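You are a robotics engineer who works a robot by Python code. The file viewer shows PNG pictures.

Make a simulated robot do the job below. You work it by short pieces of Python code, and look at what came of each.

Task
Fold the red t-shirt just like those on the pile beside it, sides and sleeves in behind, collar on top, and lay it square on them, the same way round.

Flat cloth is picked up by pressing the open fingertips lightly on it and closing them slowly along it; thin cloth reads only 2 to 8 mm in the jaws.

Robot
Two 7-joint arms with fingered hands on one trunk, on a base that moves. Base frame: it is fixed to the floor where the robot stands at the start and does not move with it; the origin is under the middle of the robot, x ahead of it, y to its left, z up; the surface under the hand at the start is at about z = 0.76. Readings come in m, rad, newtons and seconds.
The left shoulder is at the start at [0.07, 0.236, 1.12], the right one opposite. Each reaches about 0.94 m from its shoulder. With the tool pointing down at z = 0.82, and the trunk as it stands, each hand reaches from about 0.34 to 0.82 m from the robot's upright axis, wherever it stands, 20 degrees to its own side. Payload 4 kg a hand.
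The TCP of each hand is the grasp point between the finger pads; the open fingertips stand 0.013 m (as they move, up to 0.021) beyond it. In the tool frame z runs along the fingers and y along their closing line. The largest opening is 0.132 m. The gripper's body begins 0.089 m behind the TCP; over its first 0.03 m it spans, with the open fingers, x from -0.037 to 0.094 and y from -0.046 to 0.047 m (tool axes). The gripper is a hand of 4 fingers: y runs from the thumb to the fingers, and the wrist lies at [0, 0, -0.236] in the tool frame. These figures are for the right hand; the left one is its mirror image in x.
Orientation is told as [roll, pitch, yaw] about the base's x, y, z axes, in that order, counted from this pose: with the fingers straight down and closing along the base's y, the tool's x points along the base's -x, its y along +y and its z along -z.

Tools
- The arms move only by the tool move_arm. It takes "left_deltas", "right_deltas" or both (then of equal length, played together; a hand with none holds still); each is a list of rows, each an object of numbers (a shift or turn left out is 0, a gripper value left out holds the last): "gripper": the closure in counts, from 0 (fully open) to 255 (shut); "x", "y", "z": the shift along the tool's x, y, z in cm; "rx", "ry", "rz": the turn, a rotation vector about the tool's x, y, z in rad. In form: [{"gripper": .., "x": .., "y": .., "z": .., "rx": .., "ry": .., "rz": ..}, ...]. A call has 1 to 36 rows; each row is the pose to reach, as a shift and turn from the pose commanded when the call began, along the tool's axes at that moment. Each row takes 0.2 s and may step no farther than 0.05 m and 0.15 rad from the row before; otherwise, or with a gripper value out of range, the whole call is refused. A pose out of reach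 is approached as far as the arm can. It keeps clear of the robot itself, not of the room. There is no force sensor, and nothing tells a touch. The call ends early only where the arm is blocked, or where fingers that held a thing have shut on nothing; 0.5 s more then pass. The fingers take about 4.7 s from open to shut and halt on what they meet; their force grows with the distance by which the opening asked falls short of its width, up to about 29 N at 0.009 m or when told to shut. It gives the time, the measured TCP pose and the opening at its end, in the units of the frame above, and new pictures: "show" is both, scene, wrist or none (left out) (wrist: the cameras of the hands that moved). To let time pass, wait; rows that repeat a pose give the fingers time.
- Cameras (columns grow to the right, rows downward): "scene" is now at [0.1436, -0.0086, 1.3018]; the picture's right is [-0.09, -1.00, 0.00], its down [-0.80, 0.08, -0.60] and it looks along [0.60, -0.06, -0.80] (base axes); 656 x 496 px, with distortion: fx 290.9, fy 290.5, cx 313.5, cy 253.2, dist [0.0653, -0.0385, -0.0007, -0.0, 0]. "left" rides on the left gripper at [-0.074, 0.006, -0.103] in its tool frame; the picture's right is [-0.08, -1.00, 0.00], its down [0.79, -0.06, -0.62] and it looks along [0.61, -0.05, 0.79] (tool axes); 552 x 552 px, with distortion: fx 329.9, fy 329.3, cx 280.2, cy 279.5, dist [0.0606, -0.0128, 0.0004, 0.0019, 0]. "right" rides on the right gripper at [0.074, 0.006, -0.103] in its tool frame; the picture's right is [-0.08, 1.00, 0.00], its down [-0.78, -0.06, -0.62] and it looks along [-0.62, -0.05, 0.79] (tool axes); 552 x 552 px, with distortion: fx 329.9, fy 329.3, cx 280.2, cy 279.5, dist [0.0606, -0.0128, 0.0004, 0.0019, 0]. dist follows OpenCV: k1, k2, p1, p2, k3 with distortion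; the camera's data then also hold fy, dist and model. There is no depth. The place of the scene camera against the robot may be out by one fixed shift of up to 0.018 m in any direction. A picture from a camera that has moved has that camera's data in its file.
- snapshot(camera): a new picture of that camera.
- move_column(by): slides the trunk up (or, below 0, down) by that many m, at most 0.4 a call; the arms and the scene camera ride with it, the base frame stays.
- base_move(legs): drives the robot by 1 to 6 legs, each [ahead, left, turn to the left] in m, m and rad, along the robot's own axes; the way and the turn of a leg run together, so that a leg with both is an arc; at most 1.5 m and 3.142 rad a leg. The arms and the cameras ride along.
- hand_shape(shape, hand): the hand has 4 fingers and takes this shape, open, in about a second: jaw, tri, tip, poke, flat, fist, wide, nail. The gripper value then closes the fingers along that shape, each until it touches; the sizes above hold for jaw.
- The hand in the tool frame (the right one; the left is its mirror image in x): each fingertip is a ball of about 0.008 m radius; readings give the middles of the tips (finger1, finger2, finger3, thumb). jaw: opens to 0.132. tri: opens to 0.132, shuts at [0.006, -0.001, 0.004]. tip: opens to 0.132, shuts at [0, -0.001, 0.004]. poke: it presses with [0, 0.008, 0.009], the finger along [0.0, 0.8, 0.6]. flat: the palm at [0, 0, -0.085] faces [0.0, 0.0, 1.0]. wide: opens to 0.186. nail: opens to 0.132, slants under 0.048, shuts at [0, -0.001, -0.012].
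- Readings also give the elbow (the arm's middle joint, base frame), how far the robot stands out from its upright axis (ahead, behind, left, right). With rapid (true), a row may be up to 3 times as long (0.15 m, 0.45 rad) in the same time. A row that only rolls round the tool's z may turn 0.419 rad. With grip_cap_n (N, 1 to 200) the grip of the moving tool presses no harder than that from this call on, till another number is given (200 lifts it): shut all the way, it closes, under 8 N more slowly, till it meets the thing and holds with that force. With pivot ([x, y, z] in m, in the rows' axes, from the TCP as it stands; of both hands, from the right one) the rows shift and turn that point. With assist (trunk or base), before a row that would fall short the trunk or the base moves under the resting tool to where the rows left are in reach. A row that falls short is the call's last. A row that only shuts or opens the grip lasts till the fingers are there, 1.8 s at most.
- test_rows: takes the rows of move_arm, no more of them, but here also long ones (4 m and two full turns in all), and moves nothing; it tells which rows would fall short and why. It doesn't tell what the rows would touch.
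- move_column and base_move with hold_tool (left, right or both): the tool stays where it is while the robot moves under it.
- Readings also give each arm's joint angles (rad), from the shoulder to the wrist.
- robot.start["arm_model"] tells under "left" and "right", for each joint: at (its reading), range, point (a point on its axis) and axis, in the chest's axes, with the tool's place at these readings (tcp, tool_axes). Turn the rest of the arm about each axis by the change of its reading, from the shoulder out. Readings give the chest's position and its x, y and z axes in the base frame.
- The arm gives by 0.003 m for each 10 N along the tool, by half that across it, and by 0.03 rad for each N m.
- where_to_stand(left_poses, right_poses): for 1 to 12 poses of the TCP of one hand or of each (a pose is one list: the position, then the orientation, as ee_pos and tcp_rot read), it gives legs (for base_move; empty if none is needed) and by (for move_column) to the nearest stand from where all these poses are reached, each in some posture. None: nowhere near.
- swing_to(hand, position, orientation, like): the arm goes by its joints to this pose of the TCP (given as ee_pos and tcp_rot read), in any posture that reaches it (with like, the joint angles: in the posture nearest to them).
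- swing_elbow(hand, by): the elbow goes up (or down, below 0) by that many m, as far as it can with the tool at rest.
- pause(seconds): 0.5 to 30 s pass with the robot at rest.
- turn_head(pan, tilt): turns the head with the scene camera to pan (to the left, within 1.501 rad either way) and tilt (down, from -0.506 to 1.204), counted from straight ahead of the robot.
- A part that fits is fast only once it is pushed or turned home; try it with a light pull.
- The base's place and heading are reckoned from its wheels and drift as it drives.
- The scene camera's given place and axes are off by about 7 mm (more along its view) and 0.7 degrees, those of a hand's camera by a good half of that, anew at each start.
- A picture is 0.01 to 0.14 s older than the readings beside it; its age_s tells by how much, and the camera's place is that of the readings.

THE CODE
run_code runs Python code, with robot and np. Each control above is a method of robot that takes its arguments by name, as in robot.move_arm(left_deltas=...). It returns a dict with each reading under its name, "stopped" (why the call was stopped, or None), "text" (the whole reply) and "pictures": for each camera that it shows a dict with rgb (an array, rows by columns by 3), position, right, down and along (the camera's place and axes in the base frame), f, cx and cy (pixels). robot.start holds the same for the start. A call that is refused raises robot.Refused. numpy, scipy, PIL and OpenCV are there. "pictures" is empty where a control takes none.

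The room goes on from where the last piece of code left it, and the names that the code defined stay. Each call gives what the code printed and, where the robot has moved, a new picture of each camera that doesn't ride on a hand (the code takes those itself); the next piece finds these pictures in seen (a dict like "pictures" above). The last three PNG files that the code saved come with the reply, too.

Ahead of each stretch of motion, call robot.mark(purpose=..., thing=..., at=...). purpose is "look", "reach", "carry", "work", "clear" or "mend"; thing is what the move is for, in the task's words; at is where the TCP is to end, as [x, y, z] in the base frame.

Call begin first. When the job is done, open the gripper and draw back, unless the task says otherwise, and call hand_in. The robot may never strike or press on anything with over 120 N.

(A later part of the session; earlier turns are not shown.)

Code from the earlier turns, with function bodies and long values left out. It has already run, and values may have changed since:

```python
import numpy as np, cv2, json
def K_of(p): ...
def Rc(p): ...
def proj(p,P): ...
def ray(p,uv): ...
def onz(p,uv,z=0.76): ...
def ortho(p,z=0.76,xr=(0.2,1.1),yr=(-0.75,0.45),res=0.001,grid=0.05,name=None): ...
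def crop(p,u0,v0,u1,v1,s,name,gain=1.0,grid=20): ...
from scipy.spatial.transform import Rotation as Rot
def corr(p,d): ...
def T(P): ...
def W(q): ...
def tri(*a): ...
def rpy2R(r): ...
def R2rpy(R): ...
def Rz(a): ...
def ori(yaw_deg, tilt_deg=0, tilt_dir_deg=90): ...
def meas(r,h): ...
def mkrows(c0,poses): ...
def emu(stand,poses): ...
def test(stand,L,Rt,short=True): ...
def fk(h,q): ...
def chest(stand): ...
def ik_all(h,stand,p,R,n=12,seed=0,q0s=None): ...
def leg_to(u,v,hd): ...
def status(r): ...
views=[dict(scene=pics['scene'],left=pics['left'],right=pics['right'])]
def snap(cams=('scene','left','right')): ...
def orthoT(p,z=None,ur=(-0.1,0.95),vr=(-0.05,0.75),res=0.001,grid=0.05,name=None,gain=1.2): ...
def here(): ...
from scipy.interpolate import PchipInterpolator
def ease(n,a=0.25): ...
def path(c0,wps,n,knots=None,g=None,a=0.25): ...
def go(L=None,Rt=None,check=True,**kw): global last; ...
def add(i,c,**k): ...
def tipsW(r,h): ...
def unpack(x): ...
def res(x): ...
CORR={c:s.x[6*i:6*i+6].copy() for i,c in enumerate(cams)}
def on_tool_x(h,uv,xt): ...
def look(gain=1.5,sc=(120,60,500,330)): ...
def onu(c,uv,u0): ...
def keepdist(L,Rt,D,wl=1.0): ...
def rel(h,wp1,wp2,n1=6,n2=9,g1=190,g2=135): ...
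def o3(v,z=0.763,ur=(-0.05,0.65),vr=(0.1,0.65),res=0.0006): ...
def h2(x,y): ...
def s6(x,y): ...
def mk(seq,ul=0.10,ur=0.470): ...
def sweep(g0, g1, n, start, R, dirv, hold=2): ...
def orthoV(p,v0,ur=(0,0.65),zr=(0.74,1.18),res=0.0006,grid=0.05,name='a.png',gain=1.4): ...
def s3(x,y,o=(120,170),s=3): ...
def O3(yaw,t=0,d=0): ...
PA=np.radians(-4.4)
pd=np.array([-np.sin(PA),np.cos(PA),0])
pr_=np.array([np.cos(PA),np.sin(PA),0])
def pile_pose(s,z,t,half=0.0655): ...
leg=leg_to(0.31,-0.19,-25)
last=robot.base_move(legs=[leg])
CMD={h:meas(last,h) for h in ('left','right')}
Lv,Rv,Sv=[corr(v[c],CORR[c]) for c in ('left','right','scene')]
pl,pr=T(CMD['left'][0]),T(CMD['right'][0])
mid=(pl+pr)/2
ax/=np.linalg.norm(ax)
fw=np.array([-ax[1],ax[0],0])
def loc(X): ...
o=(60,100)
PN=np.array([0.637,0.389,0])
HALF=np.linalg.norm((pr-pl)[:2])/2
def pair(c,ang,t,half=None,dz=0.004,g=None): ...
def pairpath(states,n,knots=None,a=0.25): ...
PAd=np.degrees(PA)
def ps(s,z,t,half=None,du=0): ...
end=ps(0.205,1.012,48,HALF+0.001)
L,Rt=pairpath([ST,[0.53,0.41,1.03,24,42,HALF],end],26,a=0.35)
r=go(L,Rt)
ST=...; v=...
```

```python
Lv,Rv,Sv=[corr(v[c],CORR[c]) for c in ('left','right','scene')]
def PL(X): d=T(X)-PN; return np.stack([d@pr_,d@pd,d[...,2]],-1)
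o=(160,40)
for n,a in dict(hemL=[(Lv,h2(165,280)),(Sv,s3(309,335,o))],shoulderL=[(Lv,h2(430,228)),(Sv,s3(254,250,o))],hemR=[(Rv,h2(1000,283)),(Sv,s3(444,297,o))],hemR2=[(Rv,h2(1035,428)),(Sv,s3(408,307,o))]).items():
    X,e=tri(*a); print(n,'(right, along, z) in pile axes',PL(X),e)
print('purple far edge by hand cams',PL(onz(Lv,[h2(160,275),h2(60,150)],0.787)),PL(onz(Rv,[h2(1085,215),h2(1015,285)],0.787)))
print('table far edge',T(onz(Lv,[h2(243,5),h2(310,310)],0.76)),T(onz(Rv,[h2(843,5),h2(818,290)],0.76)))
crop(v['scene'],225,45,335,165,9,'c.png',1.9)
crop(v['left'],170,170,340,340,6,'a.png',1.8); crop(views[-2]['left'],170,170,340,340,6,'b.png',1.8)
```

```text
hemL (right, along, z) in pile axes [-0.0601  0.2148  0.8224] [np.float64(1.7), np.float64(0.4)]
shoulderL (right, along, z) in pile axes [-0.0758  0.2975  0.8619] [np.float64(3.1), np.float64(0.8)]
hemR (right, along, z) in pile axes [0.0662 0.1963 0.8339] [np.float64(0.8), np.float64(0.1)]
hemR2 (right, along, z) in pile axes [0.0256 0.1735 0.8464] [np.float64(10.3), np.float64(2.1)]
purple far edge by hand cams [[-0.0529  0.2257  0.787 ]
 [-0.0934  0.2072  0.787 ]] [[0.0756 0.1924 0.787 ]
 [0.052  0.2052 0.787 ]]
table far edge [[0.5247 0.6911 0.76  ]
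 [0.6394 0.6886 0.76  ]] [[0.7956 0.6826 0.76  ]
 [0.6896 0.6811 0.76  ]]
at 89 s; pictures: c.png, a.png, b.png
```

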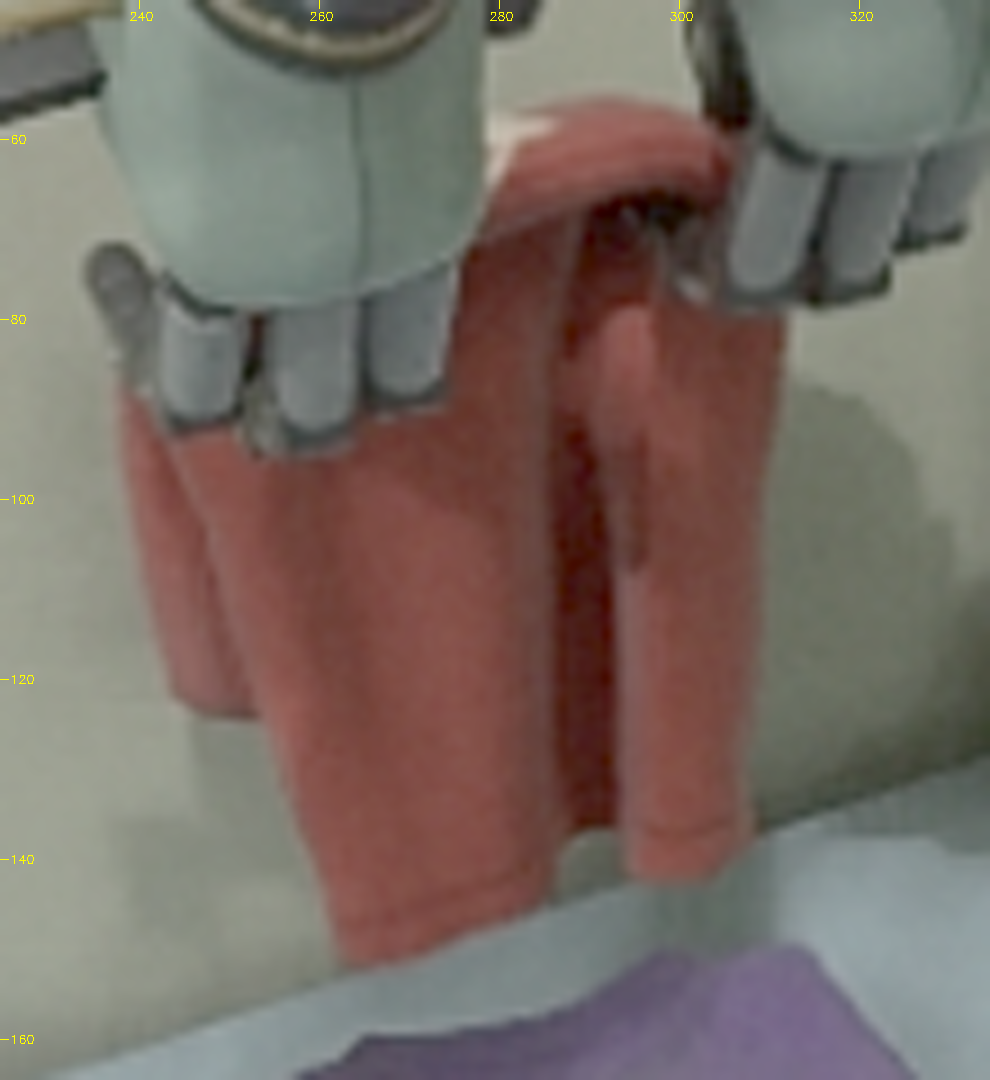

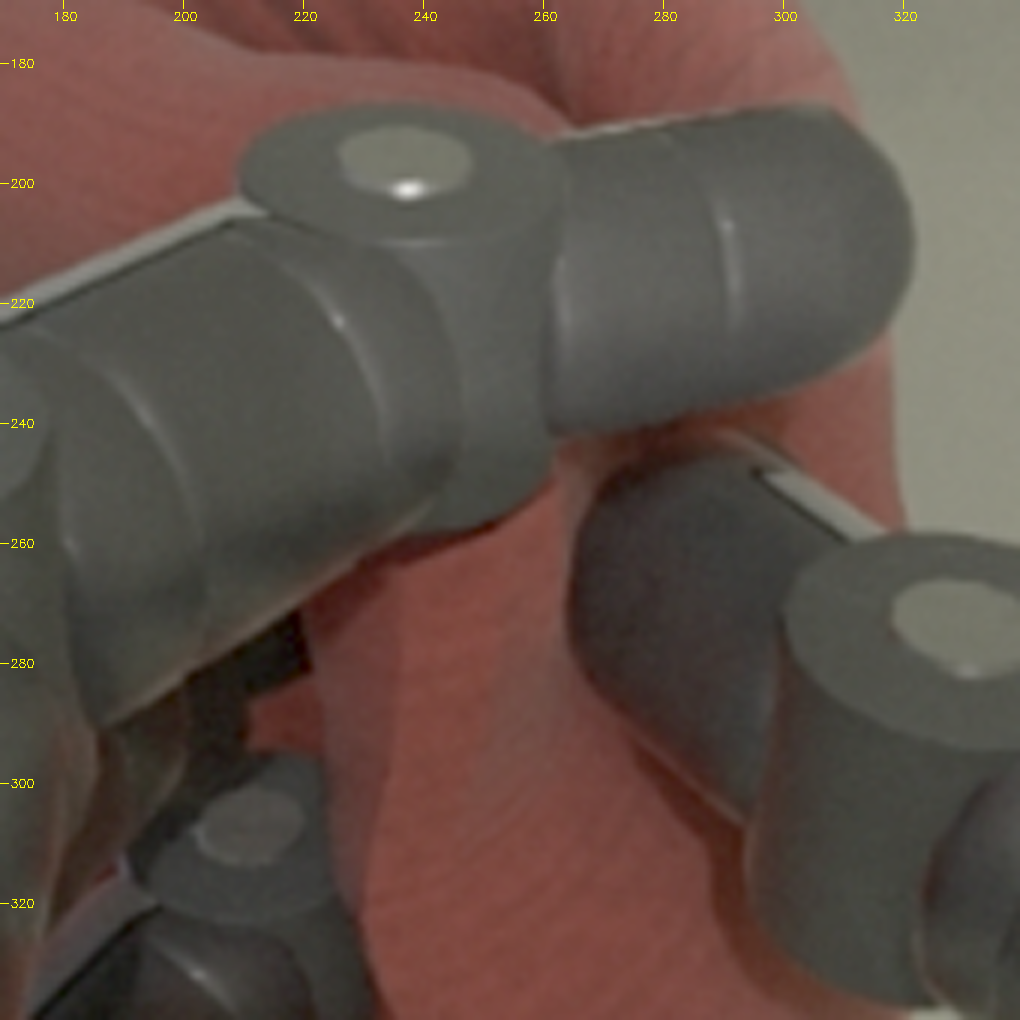

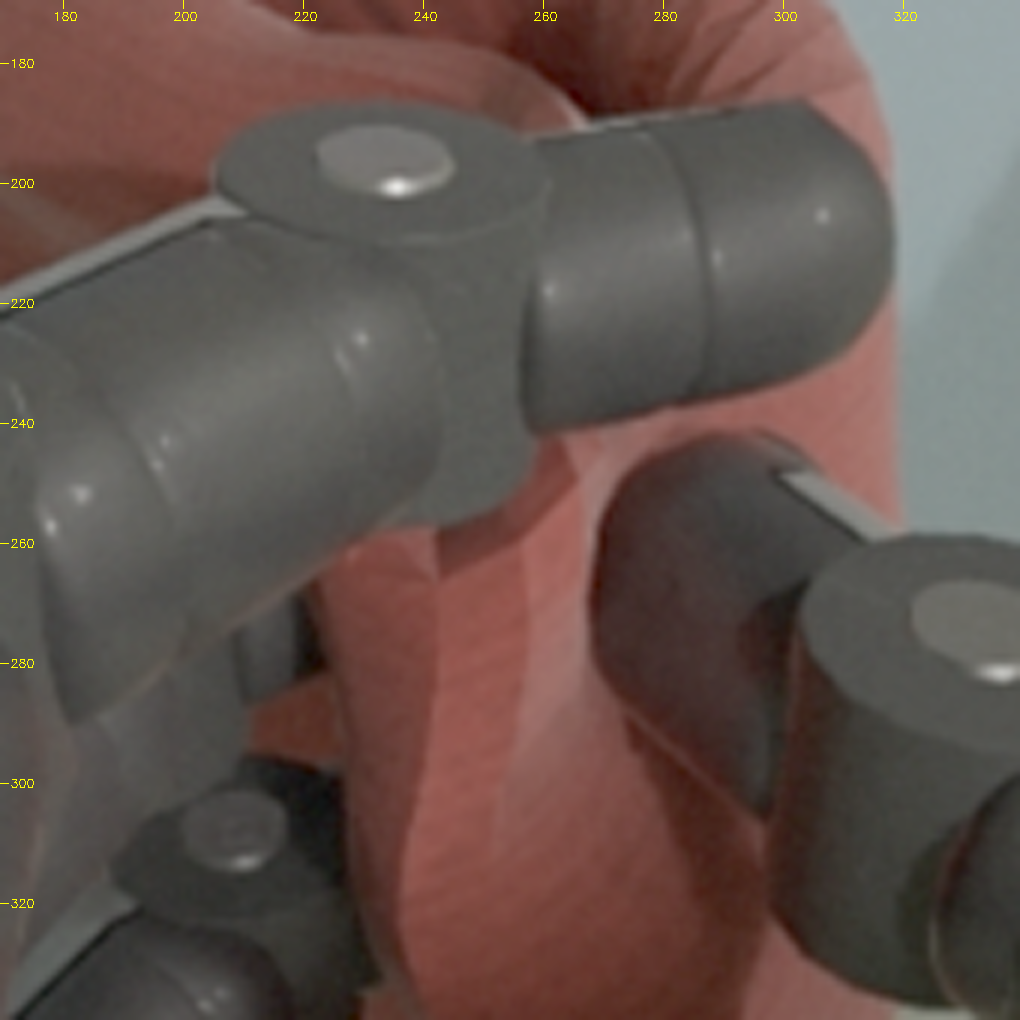

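```python
def roll(poses,angs): return [(p,R@Rot.from_rotvec([0,0,np.radians(a)]).as_matrix(),g) for (p,R,g),a in zip(poses,angs)]
end=ps(0.225,0.990,50,HALF+0.003); n=8
L,Rt=pairpath([ST,end],n,a=0.4); an=16*ease(n,0.4)
r=go(roll(L,an),roll(Rt,-an))
if r:
    ST=end; v=snap()
    crop(v['left'],0,0,552,552,2,'a.png',1.5); crop(v['right'],0,0,552,552,2,'b.png',1.7); crop(v['scene'],215,45,350,200,7,'c.png',1.9)
```

```text
t 91.8 stopped None
left T [0.5859 0.6178 0.9932] err mm [ 0.4 -0.8 -0.8] rot err [ 0.002  0.001 -0.004] gap 0.0045 elbow [0.31 0.25 1.23] q [ 1.94 -0.09 -2.16  0.81 -1.1  -0.15 -0.55]
   tips [[-0.0227, -0.0043, -0.0004], [-0.0002, 0.0179, 0.0074], [0.023, 0.0078, 0.0039], [-0.0003, -0.0022, -0.0009]]
right T [0.7229 0.6089 0.9859] err mm [-0.1  0.8 -0.1] rot err [ 0.003  0.001 -0.002] gap 0.0061 elbow [0.71 0.08 1.2 ] q [ 1.85  0.13 -2.05  0.81 -0.61  0.12 -1.28]
   tips [[0.0231, -0.0018, 0.0001], [0.0003, 0.0174, 0.0065], [-0.0224, 0.0083, 0.0033], [0.0005, -0.0021, -0.0008]]
base [ 0.307 -0.188  0.   ] -24.8 chest [0.2101, -0.1356, 1.1211] out [0.92, 0.29, 0.3, 0.34]
at 92 s; pictures: scene, a.png, b.png, c.png
```

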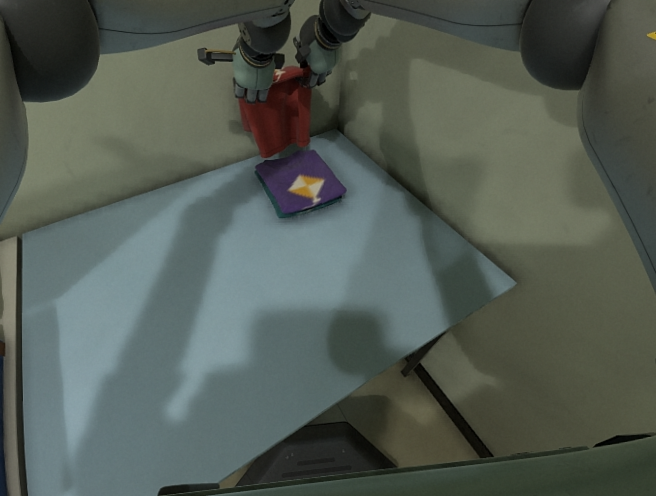

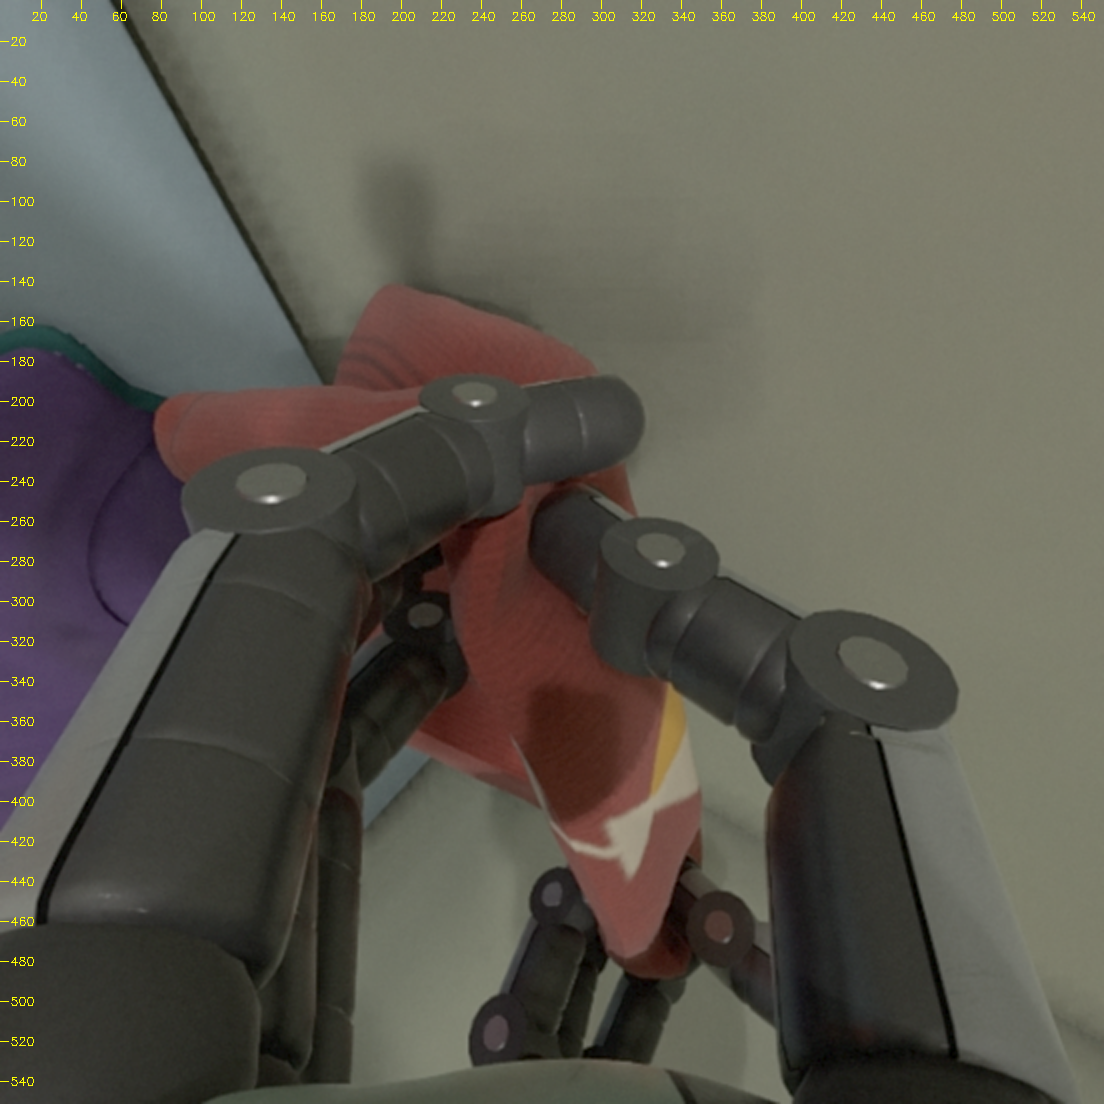

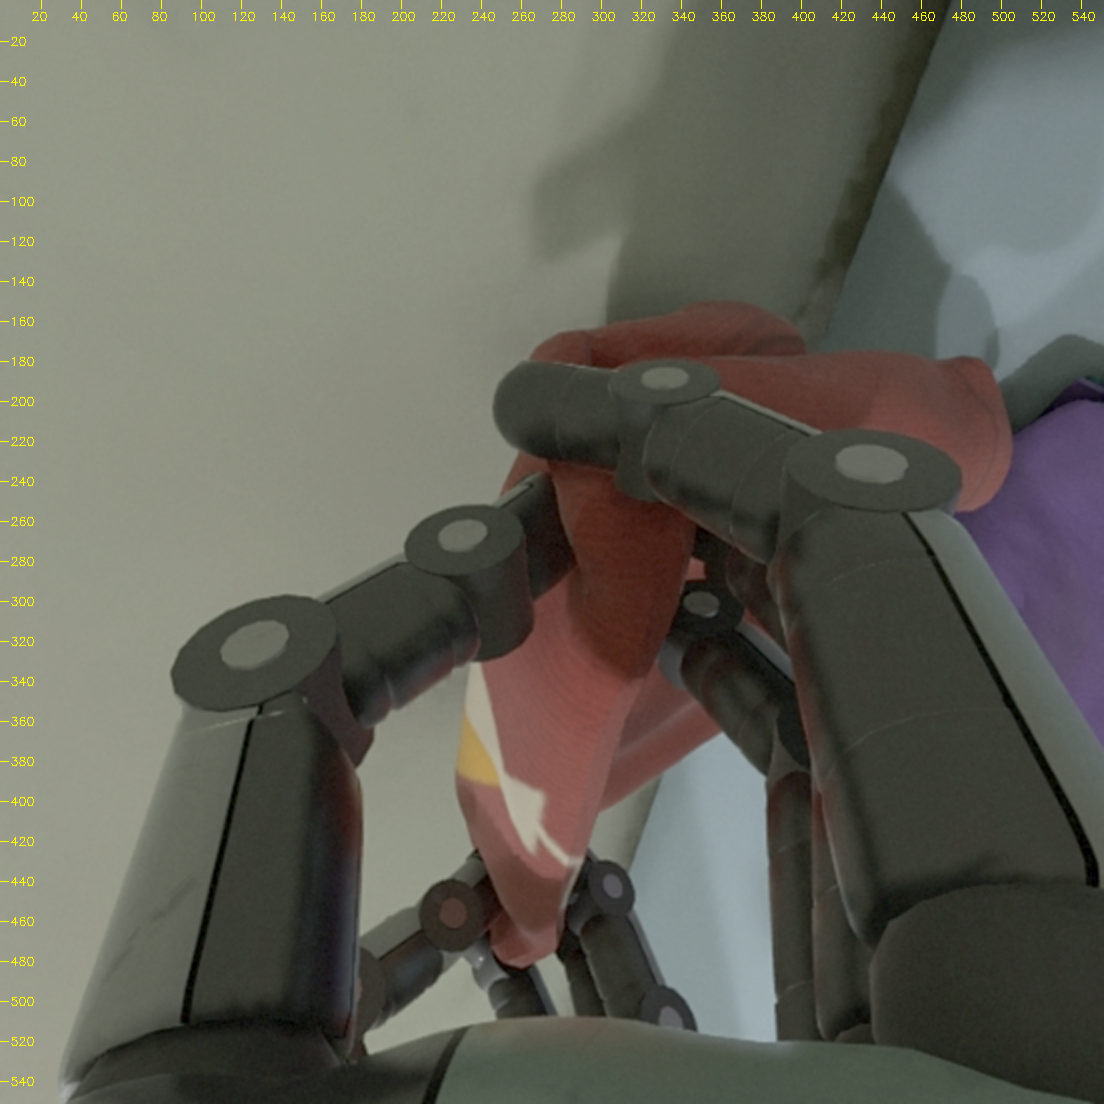

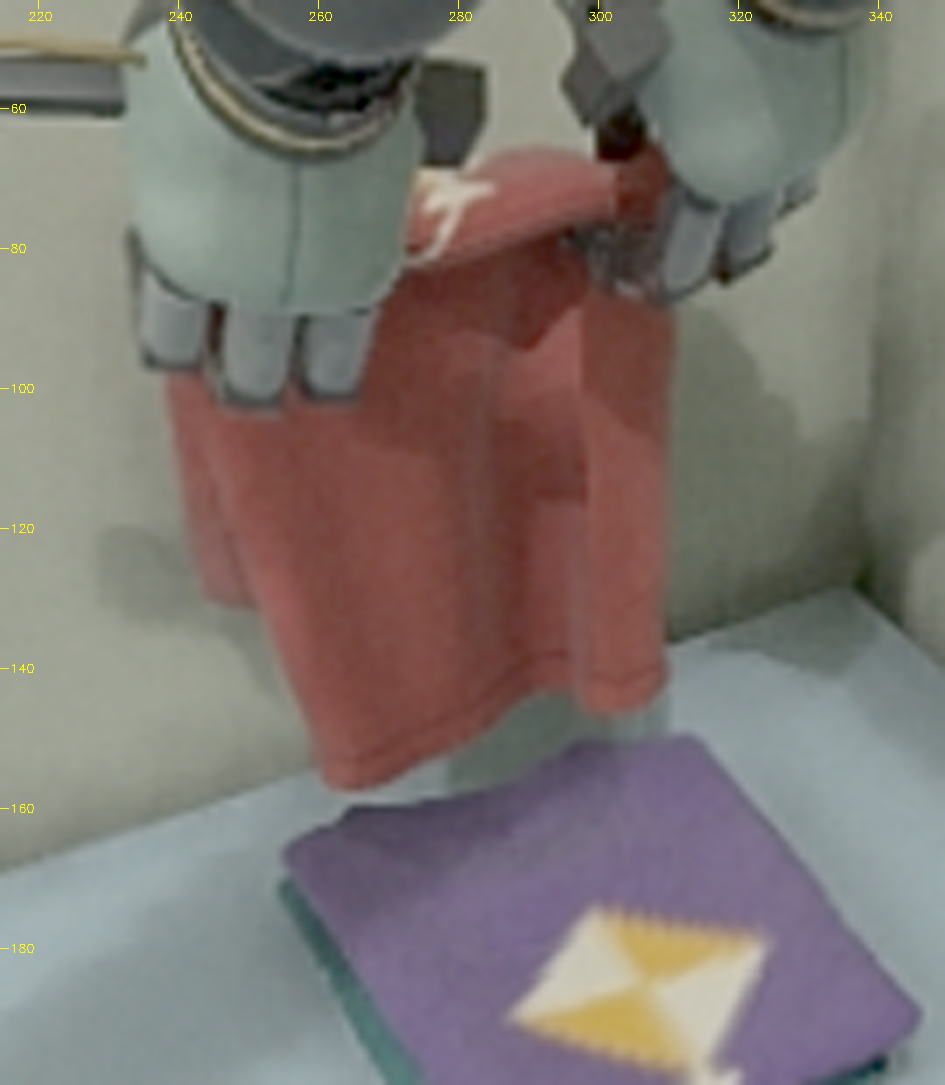

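```python
H=HALF+0.003
end=ps(0.085,0.862,44,H); n=16
L,Rt=pairpath([ST,ps(0.220,0.972,50,H),ps(0.185,0.955,49,H),ps(0.128,0.907,46,H),end],n,a=0.25)
an=np.interp(ease(n),[0,0.3,0.6,1],[16,19,18,12])
r=go(roll(L,an),roll(Rt,-an))
if r:
    ST=end; v=snap()
    crop(v['left'],0,0,552,552,2,'a.png',1.5); crop(v['right'],0,0,552,552,2,'b.png',1.7); crop(v['scene'],215,100,385,240,6,'c.png',1.9)
```

```text
t 95.9 stopped None
left T [0.5749 0.478  0.8657] err mm [ 0.1 -1.  -0.3] rot err [0.    0.001 0.001] gap 0.0042 elbow [0.3  0.27 1.2 ] q [ 1.85 -0.02 -2.05  1.34 -1.27 -0.38 -0.06]
   tips [[-0.0227, -0.0043, -0.0004], [-0.0002, 0.0179, 0.0074], [0.023, 0.0078, 0.0039], [-0.0003, -0.0022, -0.0009]]
right T [0.7129 0.468  0.8581] err mm [ 0.6 -0.4  0.1] rot err [-0.004 -0.004 -0.003] gap 0.0061 elbow [0.81 0.01 1.19] q [ 1.83  0.48 -2.09  1.52 -0.59 -0.26 -1.12]
   tips [[0.0231, -0.0018, 0.0001], [-0.0004, 0.0176, 0.0068], [-0.0224, 0.0083, 0.0033], [0.0005, -0.0021, -0.0008]]
base [ 0.307 -0.188  0.   ] -24.8 chest [0.2096, -0.136, 1.1217] out [0.79, 0.29, 0.3, 0.46]
at 96 s; pictures: scene, a.png, b.png, c.png
```

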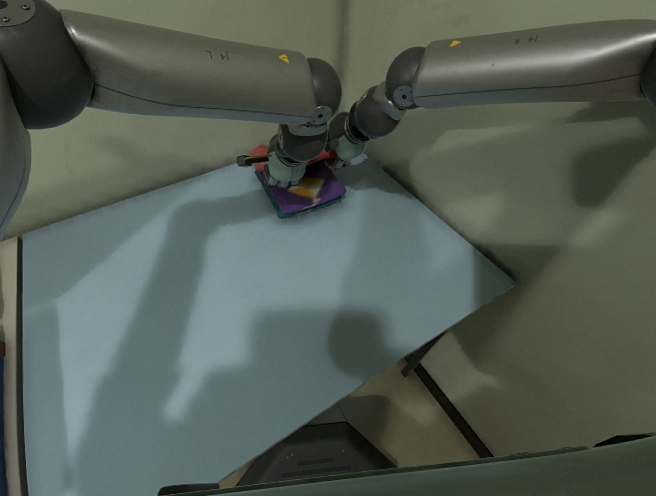

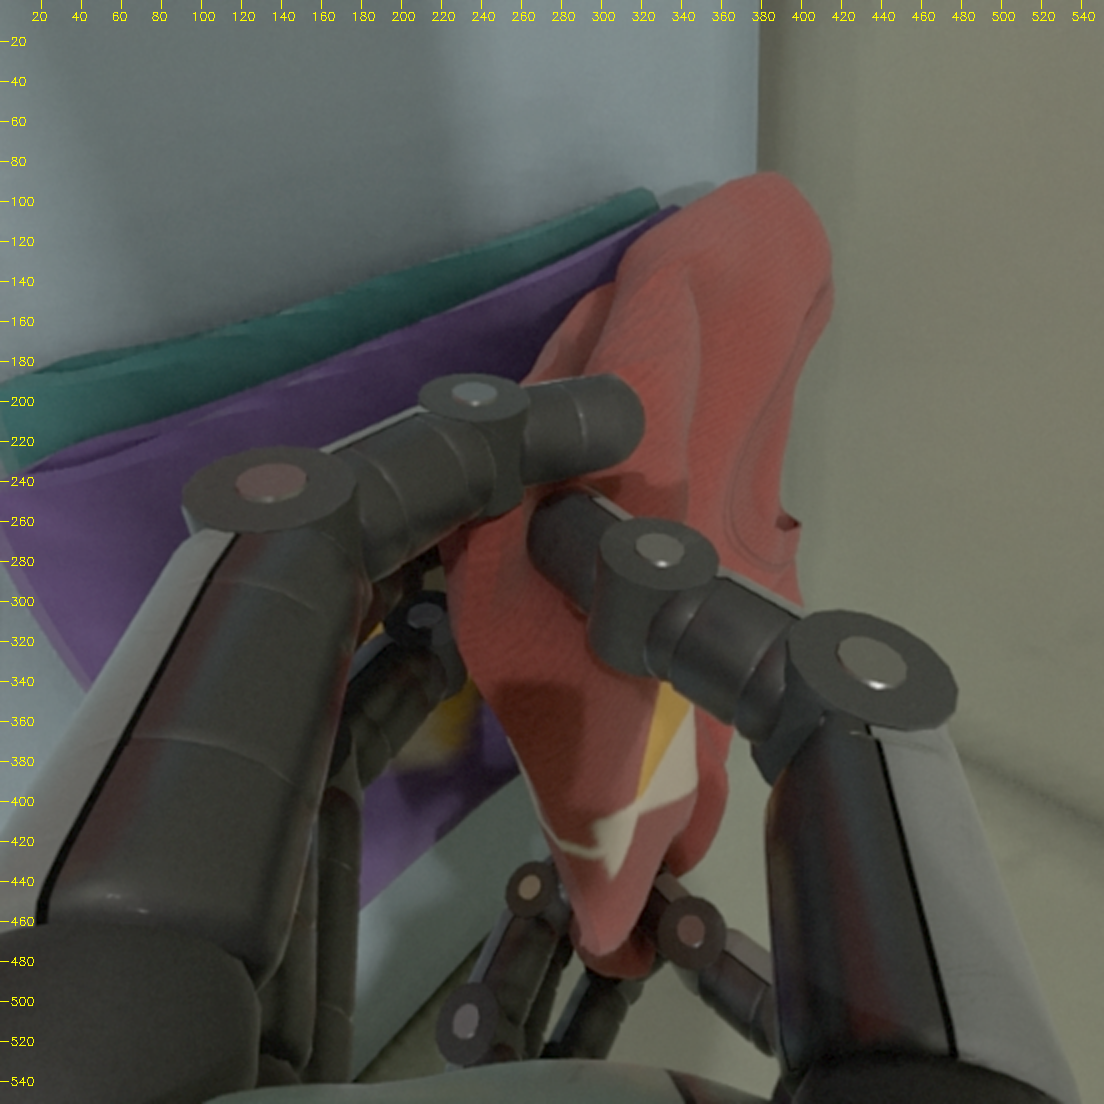

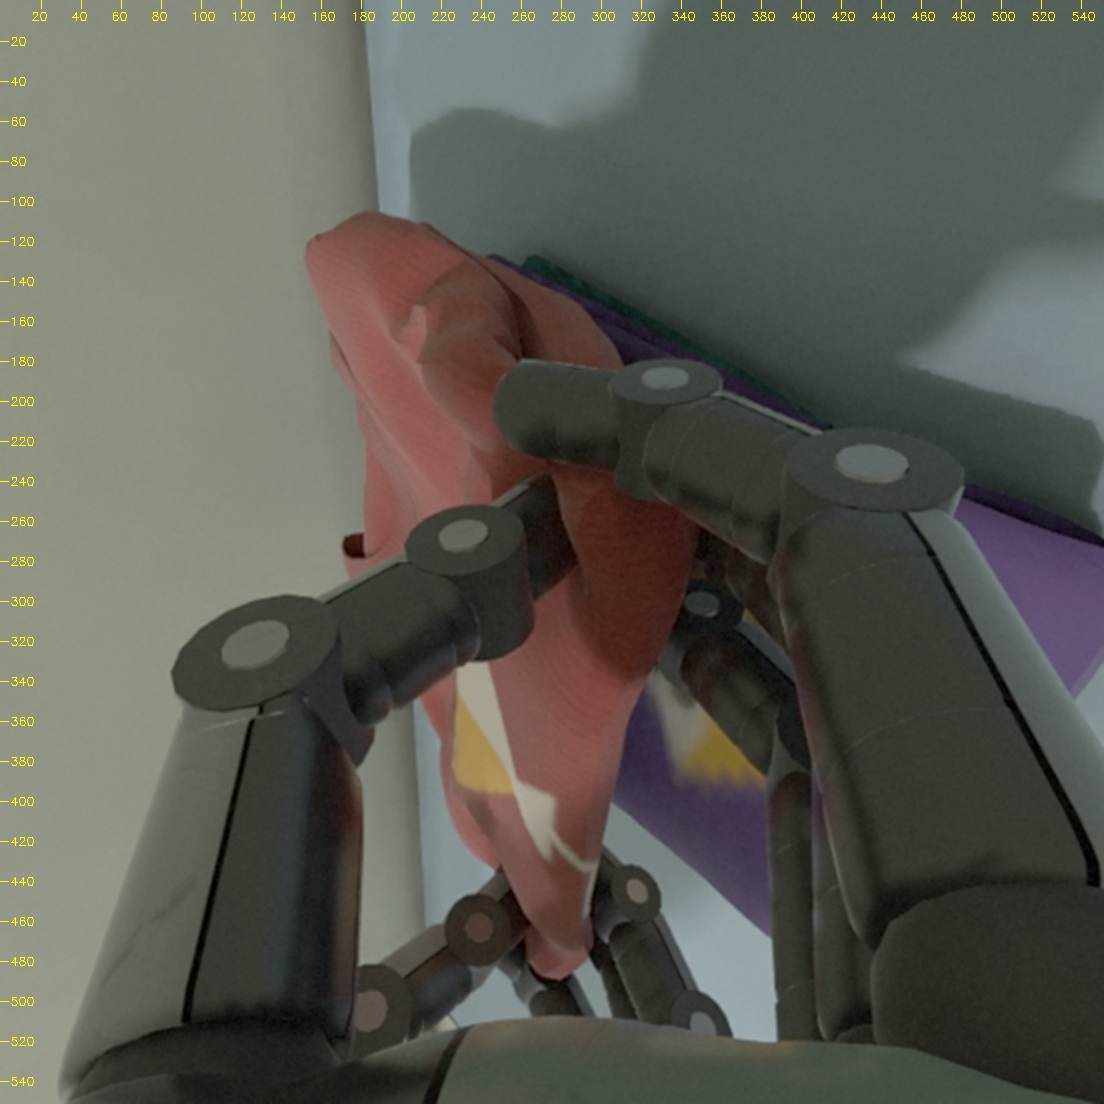

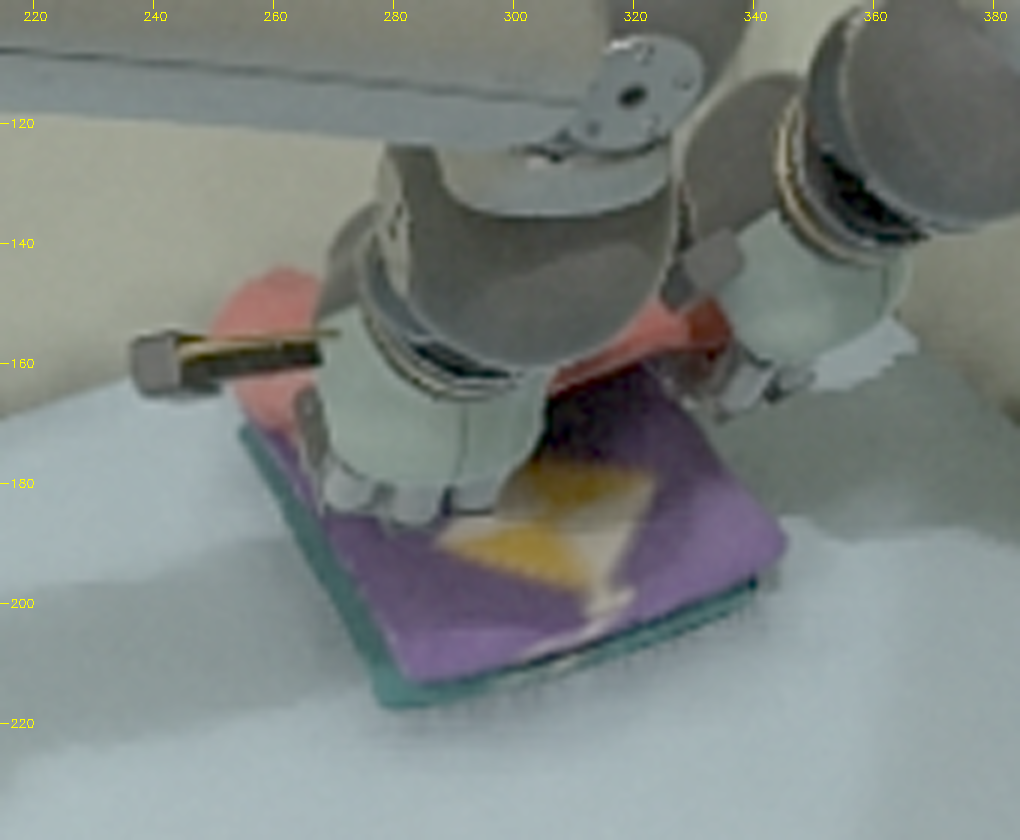

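```python
last=robot.swing_elbow(hand='right',by=0.06); status(last)
if T(last['right_elbow'])[0]<0.785 and not last['stopped']:
    end=ps(0.036,0.822,36,H); n=9
    L,Rt=pairpath([ST,ps(0.060,0.833,39,H),end],n,a=0.35)
    an=np.interp(ease(n,0.35),[0,1],[12,4])
    r=go(roll(L,an),roll(Rt,-an))
    if r: ST=end
v=snap()
crop(v['left'],0,0,552,552,2,'a.png',1.5); crop(v['right'],0,0,552,552,2,'b.png',1.7); crop(v['scene'],215,100,385,240,6,'c.png',1.9)
```

```text
t 97.3 stopped None
left T [0.5749 0.4781 0.8659] err mm [ 0.1 -0.9 -0.1] rot err [ 0.002  0.001 -0.001] gap 0.0042 elbow [0.3  0.27 1.2 ] q [ 1.85 -0.02 -2.05  1.34 -1.27 -0.38 -0.06]
   tips [[-0.0227, -0.0043, -0.0004], [-0.0002, 0.0179, 0.0074], [0.023, 0.0078, 0.0039], [-0.0003, -0.0022, -0.0009]]
right T [0.7126 0.4681 0.8583] err mm [ 0.3 -0.3  0.3] rot err [-0.005 -0.002 -0.003] gap 0.0061 elbow [0.76 0.03 1.25] q [ 2.04  0.3  -2.5   1.54 -0.33 -0.15 -0.84]
   tips [[0.0231, -0.0018, 0.0001], [-0.0004, 0.0176, 0.0068], [-0.0224, 0.0083, 0.0033], [0.0005, -0.0021, -0.0008]]
base [ 0.307 -0.188  0.   ] -24.8 chest [0.2093, -0.1362, 1.1212] out [0.79, 0.29, 0.3, 0.4]
t 99.8 stopped None
left T [0.5707 0.4293 0.8267] err mm [-0.3 -0.9  0.7] rot err [ 0.001 -0.002 -0.001] gap 0.0042 elbow [0.3  0.27 1.19] q [ 1.82 -0.02 -2.04  1.4  -1.28 -0.3   0.15]
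   tips [[-0.0227, -0.0043, -0.0004], [-0.0003, 0.0167, 0.0068], [0.023, 0.0078, 0.0039], [-0.0003, -0.0022, -0.0009]]
right T [0.7085 0.4192 0.8179] err mm [-0.  -0.4 -0.1] rot err [-0.004 -0.002  0.003] gap 0.0061 elbow [0.8  0.01 1.2 ] q [ 1.88  0.47 -2.21  1.6  -0.61 -0.19 -0.88]
   tips [[0.0231, -0.0018, 0.0001], [-0.0004, 0.0176, 0.0068], [-0.0224, 0.0083, 0.0033], [0.0005, -0.0021, -0.0008]]
base [ 0.307 -0.188  0.   ] -24.8 chest [0.209, -0.1361, 1.1216] out [0.75, 0.29, 0.3, 0.46]
at 100 s; pictures: scene, a.png, b.png, c.png
```

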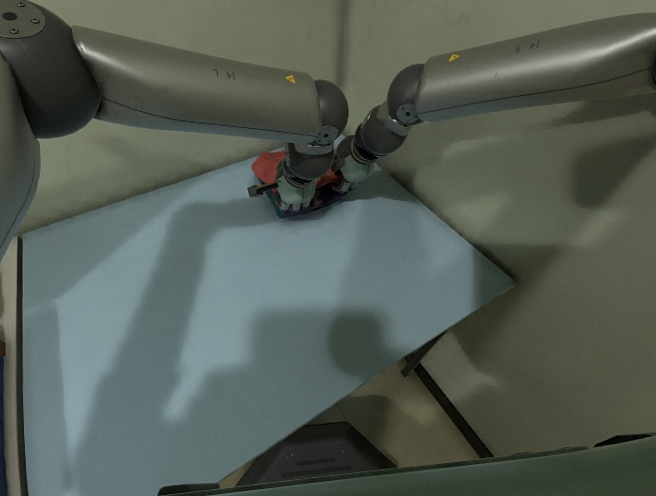

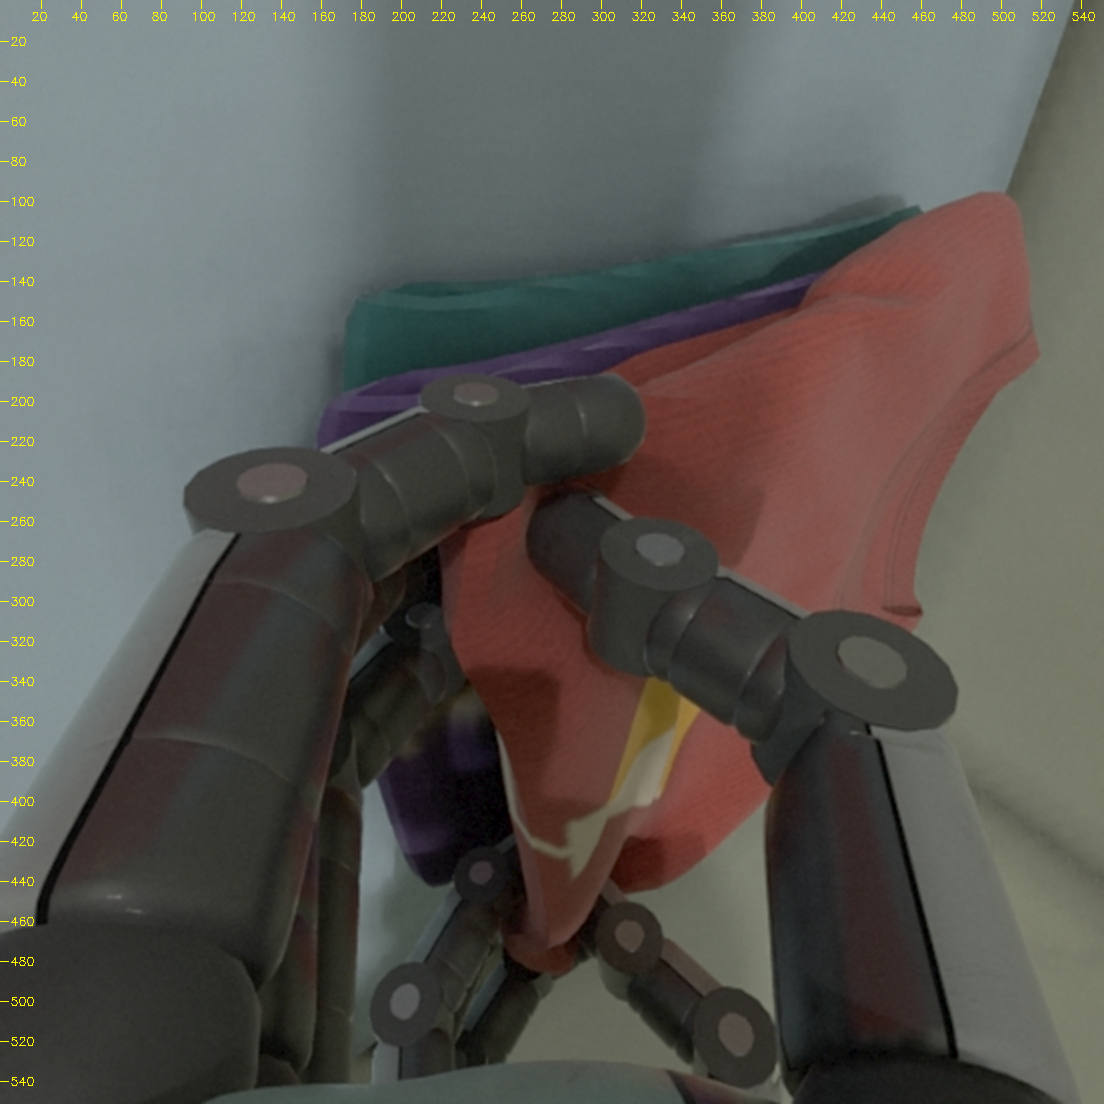

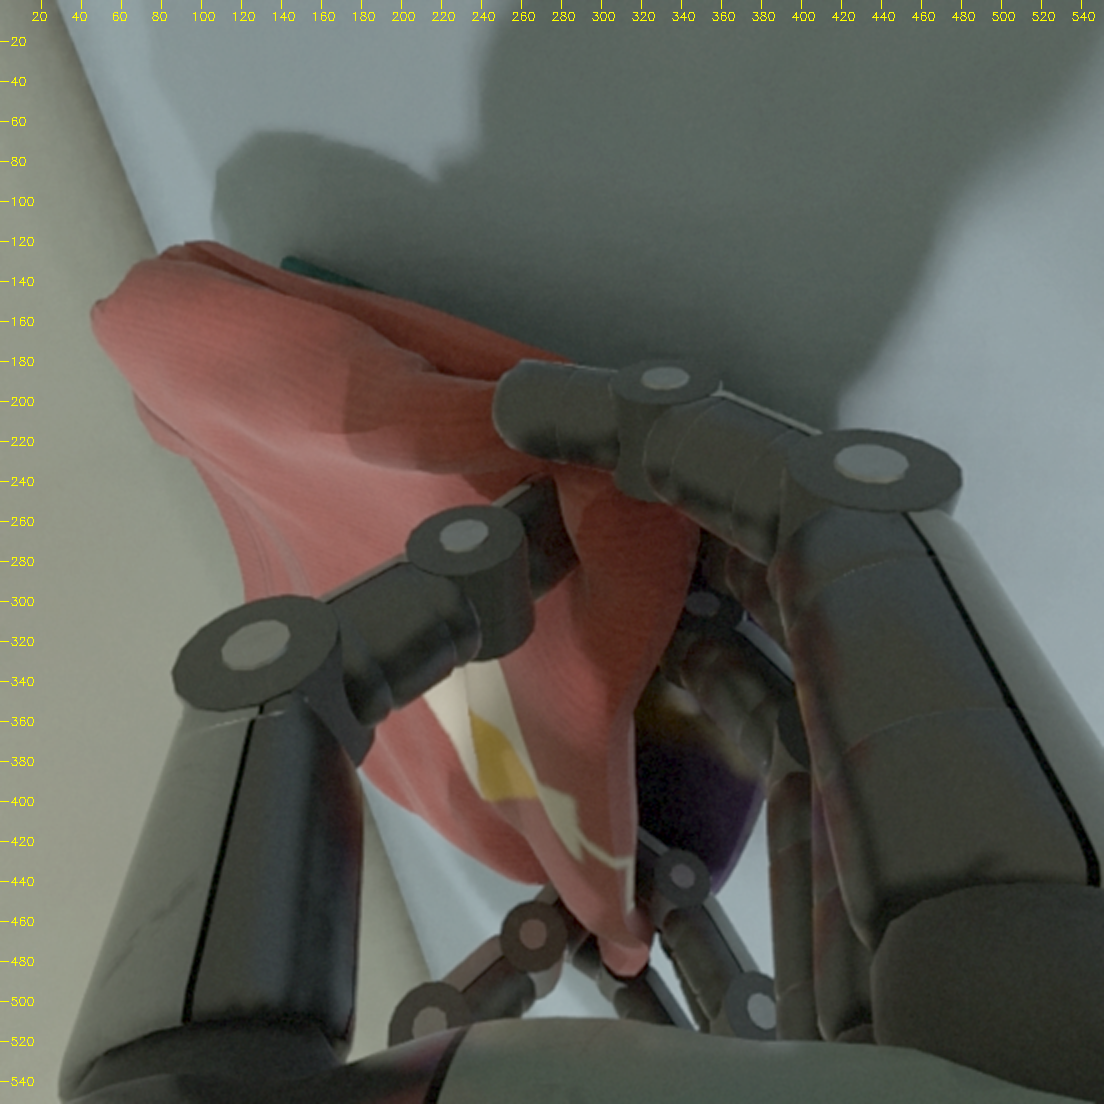

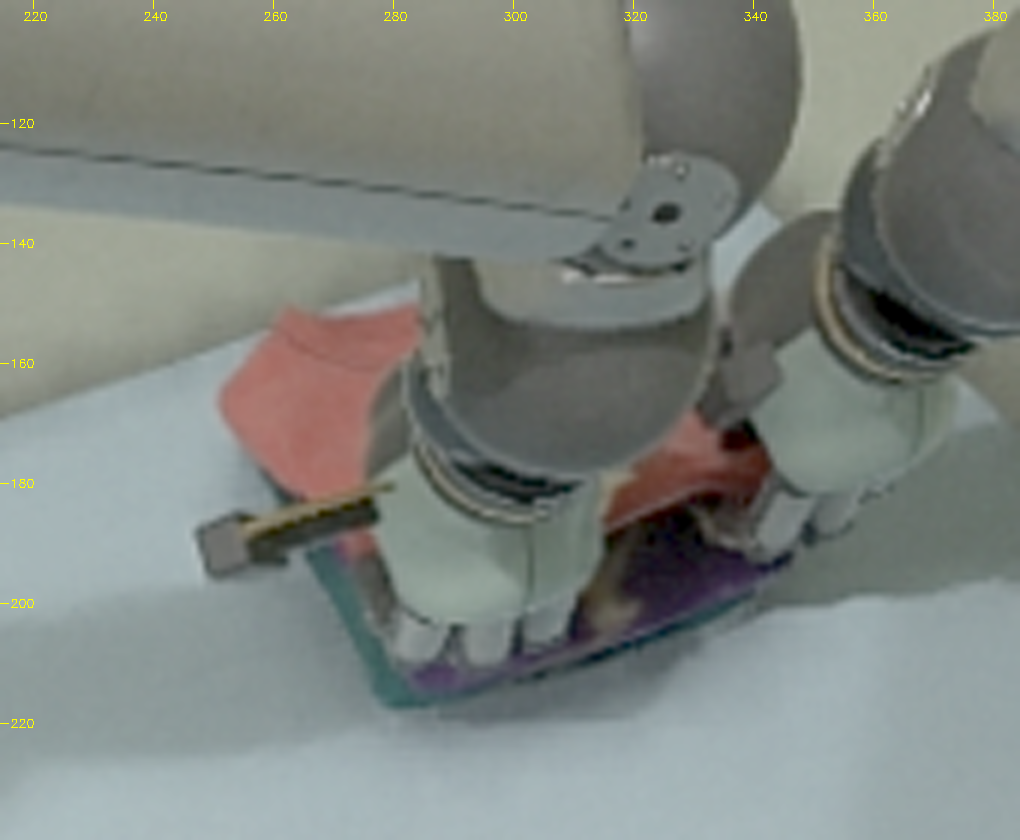

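```python
Lv,Rv,Sv=[corr(v[c],CORR[c]) for c in ('left','right','scene')]
o=(215,100)
for n,a in dict(colL=[(Lv,h2(1040,352)),(Sv,s3(287,306,o,6)),(Rv,h2(420,815))],shL=[(Lv,h2(1005,196)),(Sv,s3(220,400,o,6))],knot=[(Lv,h2(607,818)),(Rv,h2(540,795))],tailbend=[(Lv,h2(530,850)),(Rv,h2(630,862))],
  colR=[(Lv,h2(921,612)),(Rv,h2(160,440))],kL=[(Lv,h2(690,740)),(Rv,h2(500,795))]).items():
    X,e=tri(*a); print(n,PL(X),e)
print('purple near-left corner',PL(onz(Lv,h2(322,405),0.785)),'teal',PL(onz(Lv,[h2(352,300),h2(918,207)],0.767)),PL(onz(Rv,h2(283,260),0.767)))
print('red right edge z.81',PL(onz(Rv,[h2(95,305),h2(150,262),h2(300,315),h2(490,378)],0.815)))
print('red right lower edge z.795',PL(onz(Rv,[h2(200,242),h2(400,300),h2(560,357)],0.797)))
print('red left edge z.81',PL(onz(Lv,[h2(1005,196),h2(900,225),h2(800,305),h2(640,385)],0.812)))
print('purple left edge',PL(onz(Lv,[h2(400,380),h2(600,330),h2(810,275)],0.783)))
```

```text
colL [-0.0866  0.1175  0.8566] [np.float64(25.4), np.float64(13.7), np.float64(50.4)]
shL [-0.1073  0.1711  0.8208] [np.float64(1.9), np.float64(0.3)]
knot [0.0053 0.0321 0.8424] [np.float64(8.5), np.float64(8.6)]
tailbend [0.0001 0.0098 0.8411] [np.float64(12.0), np.float64(11.9)]
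colR [0.0373 0.202  0.8271] [np.float64(7.7), np.float64(9.0)]
kL [-0.0129  0.05    0.8432] [np.float64(17.5), np.float64(15.4)]
purple near-left corner [[-0.0844  0.0075  0.785 ]] teal [[-0.097   0.0233  0.767 ]
 [-0.0922  0.2301  0.767 ]] [[0.084 0.189 0.767]]
red right edge z.81 [[0.0752 0.2224 0.815 ]
 [0.0951 0.1754 0.815 ]
 [0.0931 0.1137 0.815 ]
 [0.092  0.0565 0.815 ]]
red right lower edge z.795 [[0.096  0.1808 0.797 ]
 [0.0945 0.0995 0.797 ]
 [0.0911 0.0527 0.797 ]]
red left edge z.81 [[-0.105   0.1902  0.812 ]
 [-0.1039  0.1445  0.812 ]
 [-0.0913  0.1131  0.812 ]
 [-0.0838  0.0653  0.812 ]]
purple left edge [[-0.0848  0.0247  0.783 ]
 [-0.0849  0.0773  0.783 ]
 [-0.0853  0.1553  0.783 ]]
at 100 s; pictures: none, as the robot has not moved
```

```python
robot.mark(purpose='clear',thing='red t-shirt',at=pile_pose(0.0,0.93,14,0.085)[0][0].tolist())
m1=ps(0.030,0.827,36,H); n1=8
L1,R1_=pairpath([ST,m1],n1,a=0.01); g1=np.linspace(252,168,n1+1)[1:]
end=ps(0.0,0.935,14,0.085); n2=12
L2,R2_=pairpath([m1,ps(0.006,0.836,31,H),ps(-0.004,0.87,23,H+0.005),end],n2,a=0.3); g2=np.maximum(135,168-9*np.arange(1,n2+1.))
gs=np.r_[g1,g2]; an=np.r_[np.linspace(4,0,n1),np.zeros(n2)]
L=[(p,R,g) for (p,R,_),g in zip(roll(L1+L2,an),gs)]; Rt=[(p,R,g) for (p,R,_),g in zip(roll(R1_+R2_,-an),gs)]
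r=go(L,Rt)
if r: ST=end
v=snap()
crop(v['left'],0,0,552,552,2,'a.png',1.5); crop(v['right'],0,0,552,552,2,'b.png',1.7); crop(v['scene'],215,100,385,240,6,'c.png',1.9)
```

```text
t 104.3 stopped None
left T [0.5515 0.3947 0.9385] err mm [-0.7 -0.8 -0.5] rot err [ 0.002 -0.001 -0.004] gap 0.0614 elbow [0.27 0.25 1.29] q [ 2.12  0.03 -2.07  1.36 -1.24  0.39  0.07]
   tips [[-0.0234, 0.0395, 0.0054], [0.0002, 0.0391, 0.0053], [0.0231, 0.0385, 0.0047], [-0.0004, -0.04, 0.004]]
right T [0.7222 0.382  0.9313] err mm [ 0.4 -0.5  0.3] rot err [ 0.005 -0.003  0.001] gap 0.0611 elbow [0.76 0.02 1.27] q [ 2.08  0.35 -2.13  1.33 -1.1   0.4  -0.9 ]
   tips [[0.0238, 0.0388, 0.005], [-0.0002, 0.0388, 0.0052], [-0.0228, 0.0376, 0.006], [0.0002, -0.0398, 0.0045]]
base [ 0.307 -0.188  0.   ] -24.8 chest [0.2093, -0.1357, 1.1216] out [0.75, 0.29, 0.3, 0.42]
at 104 s; pictures: scene, a.png, b.png, c.png
```

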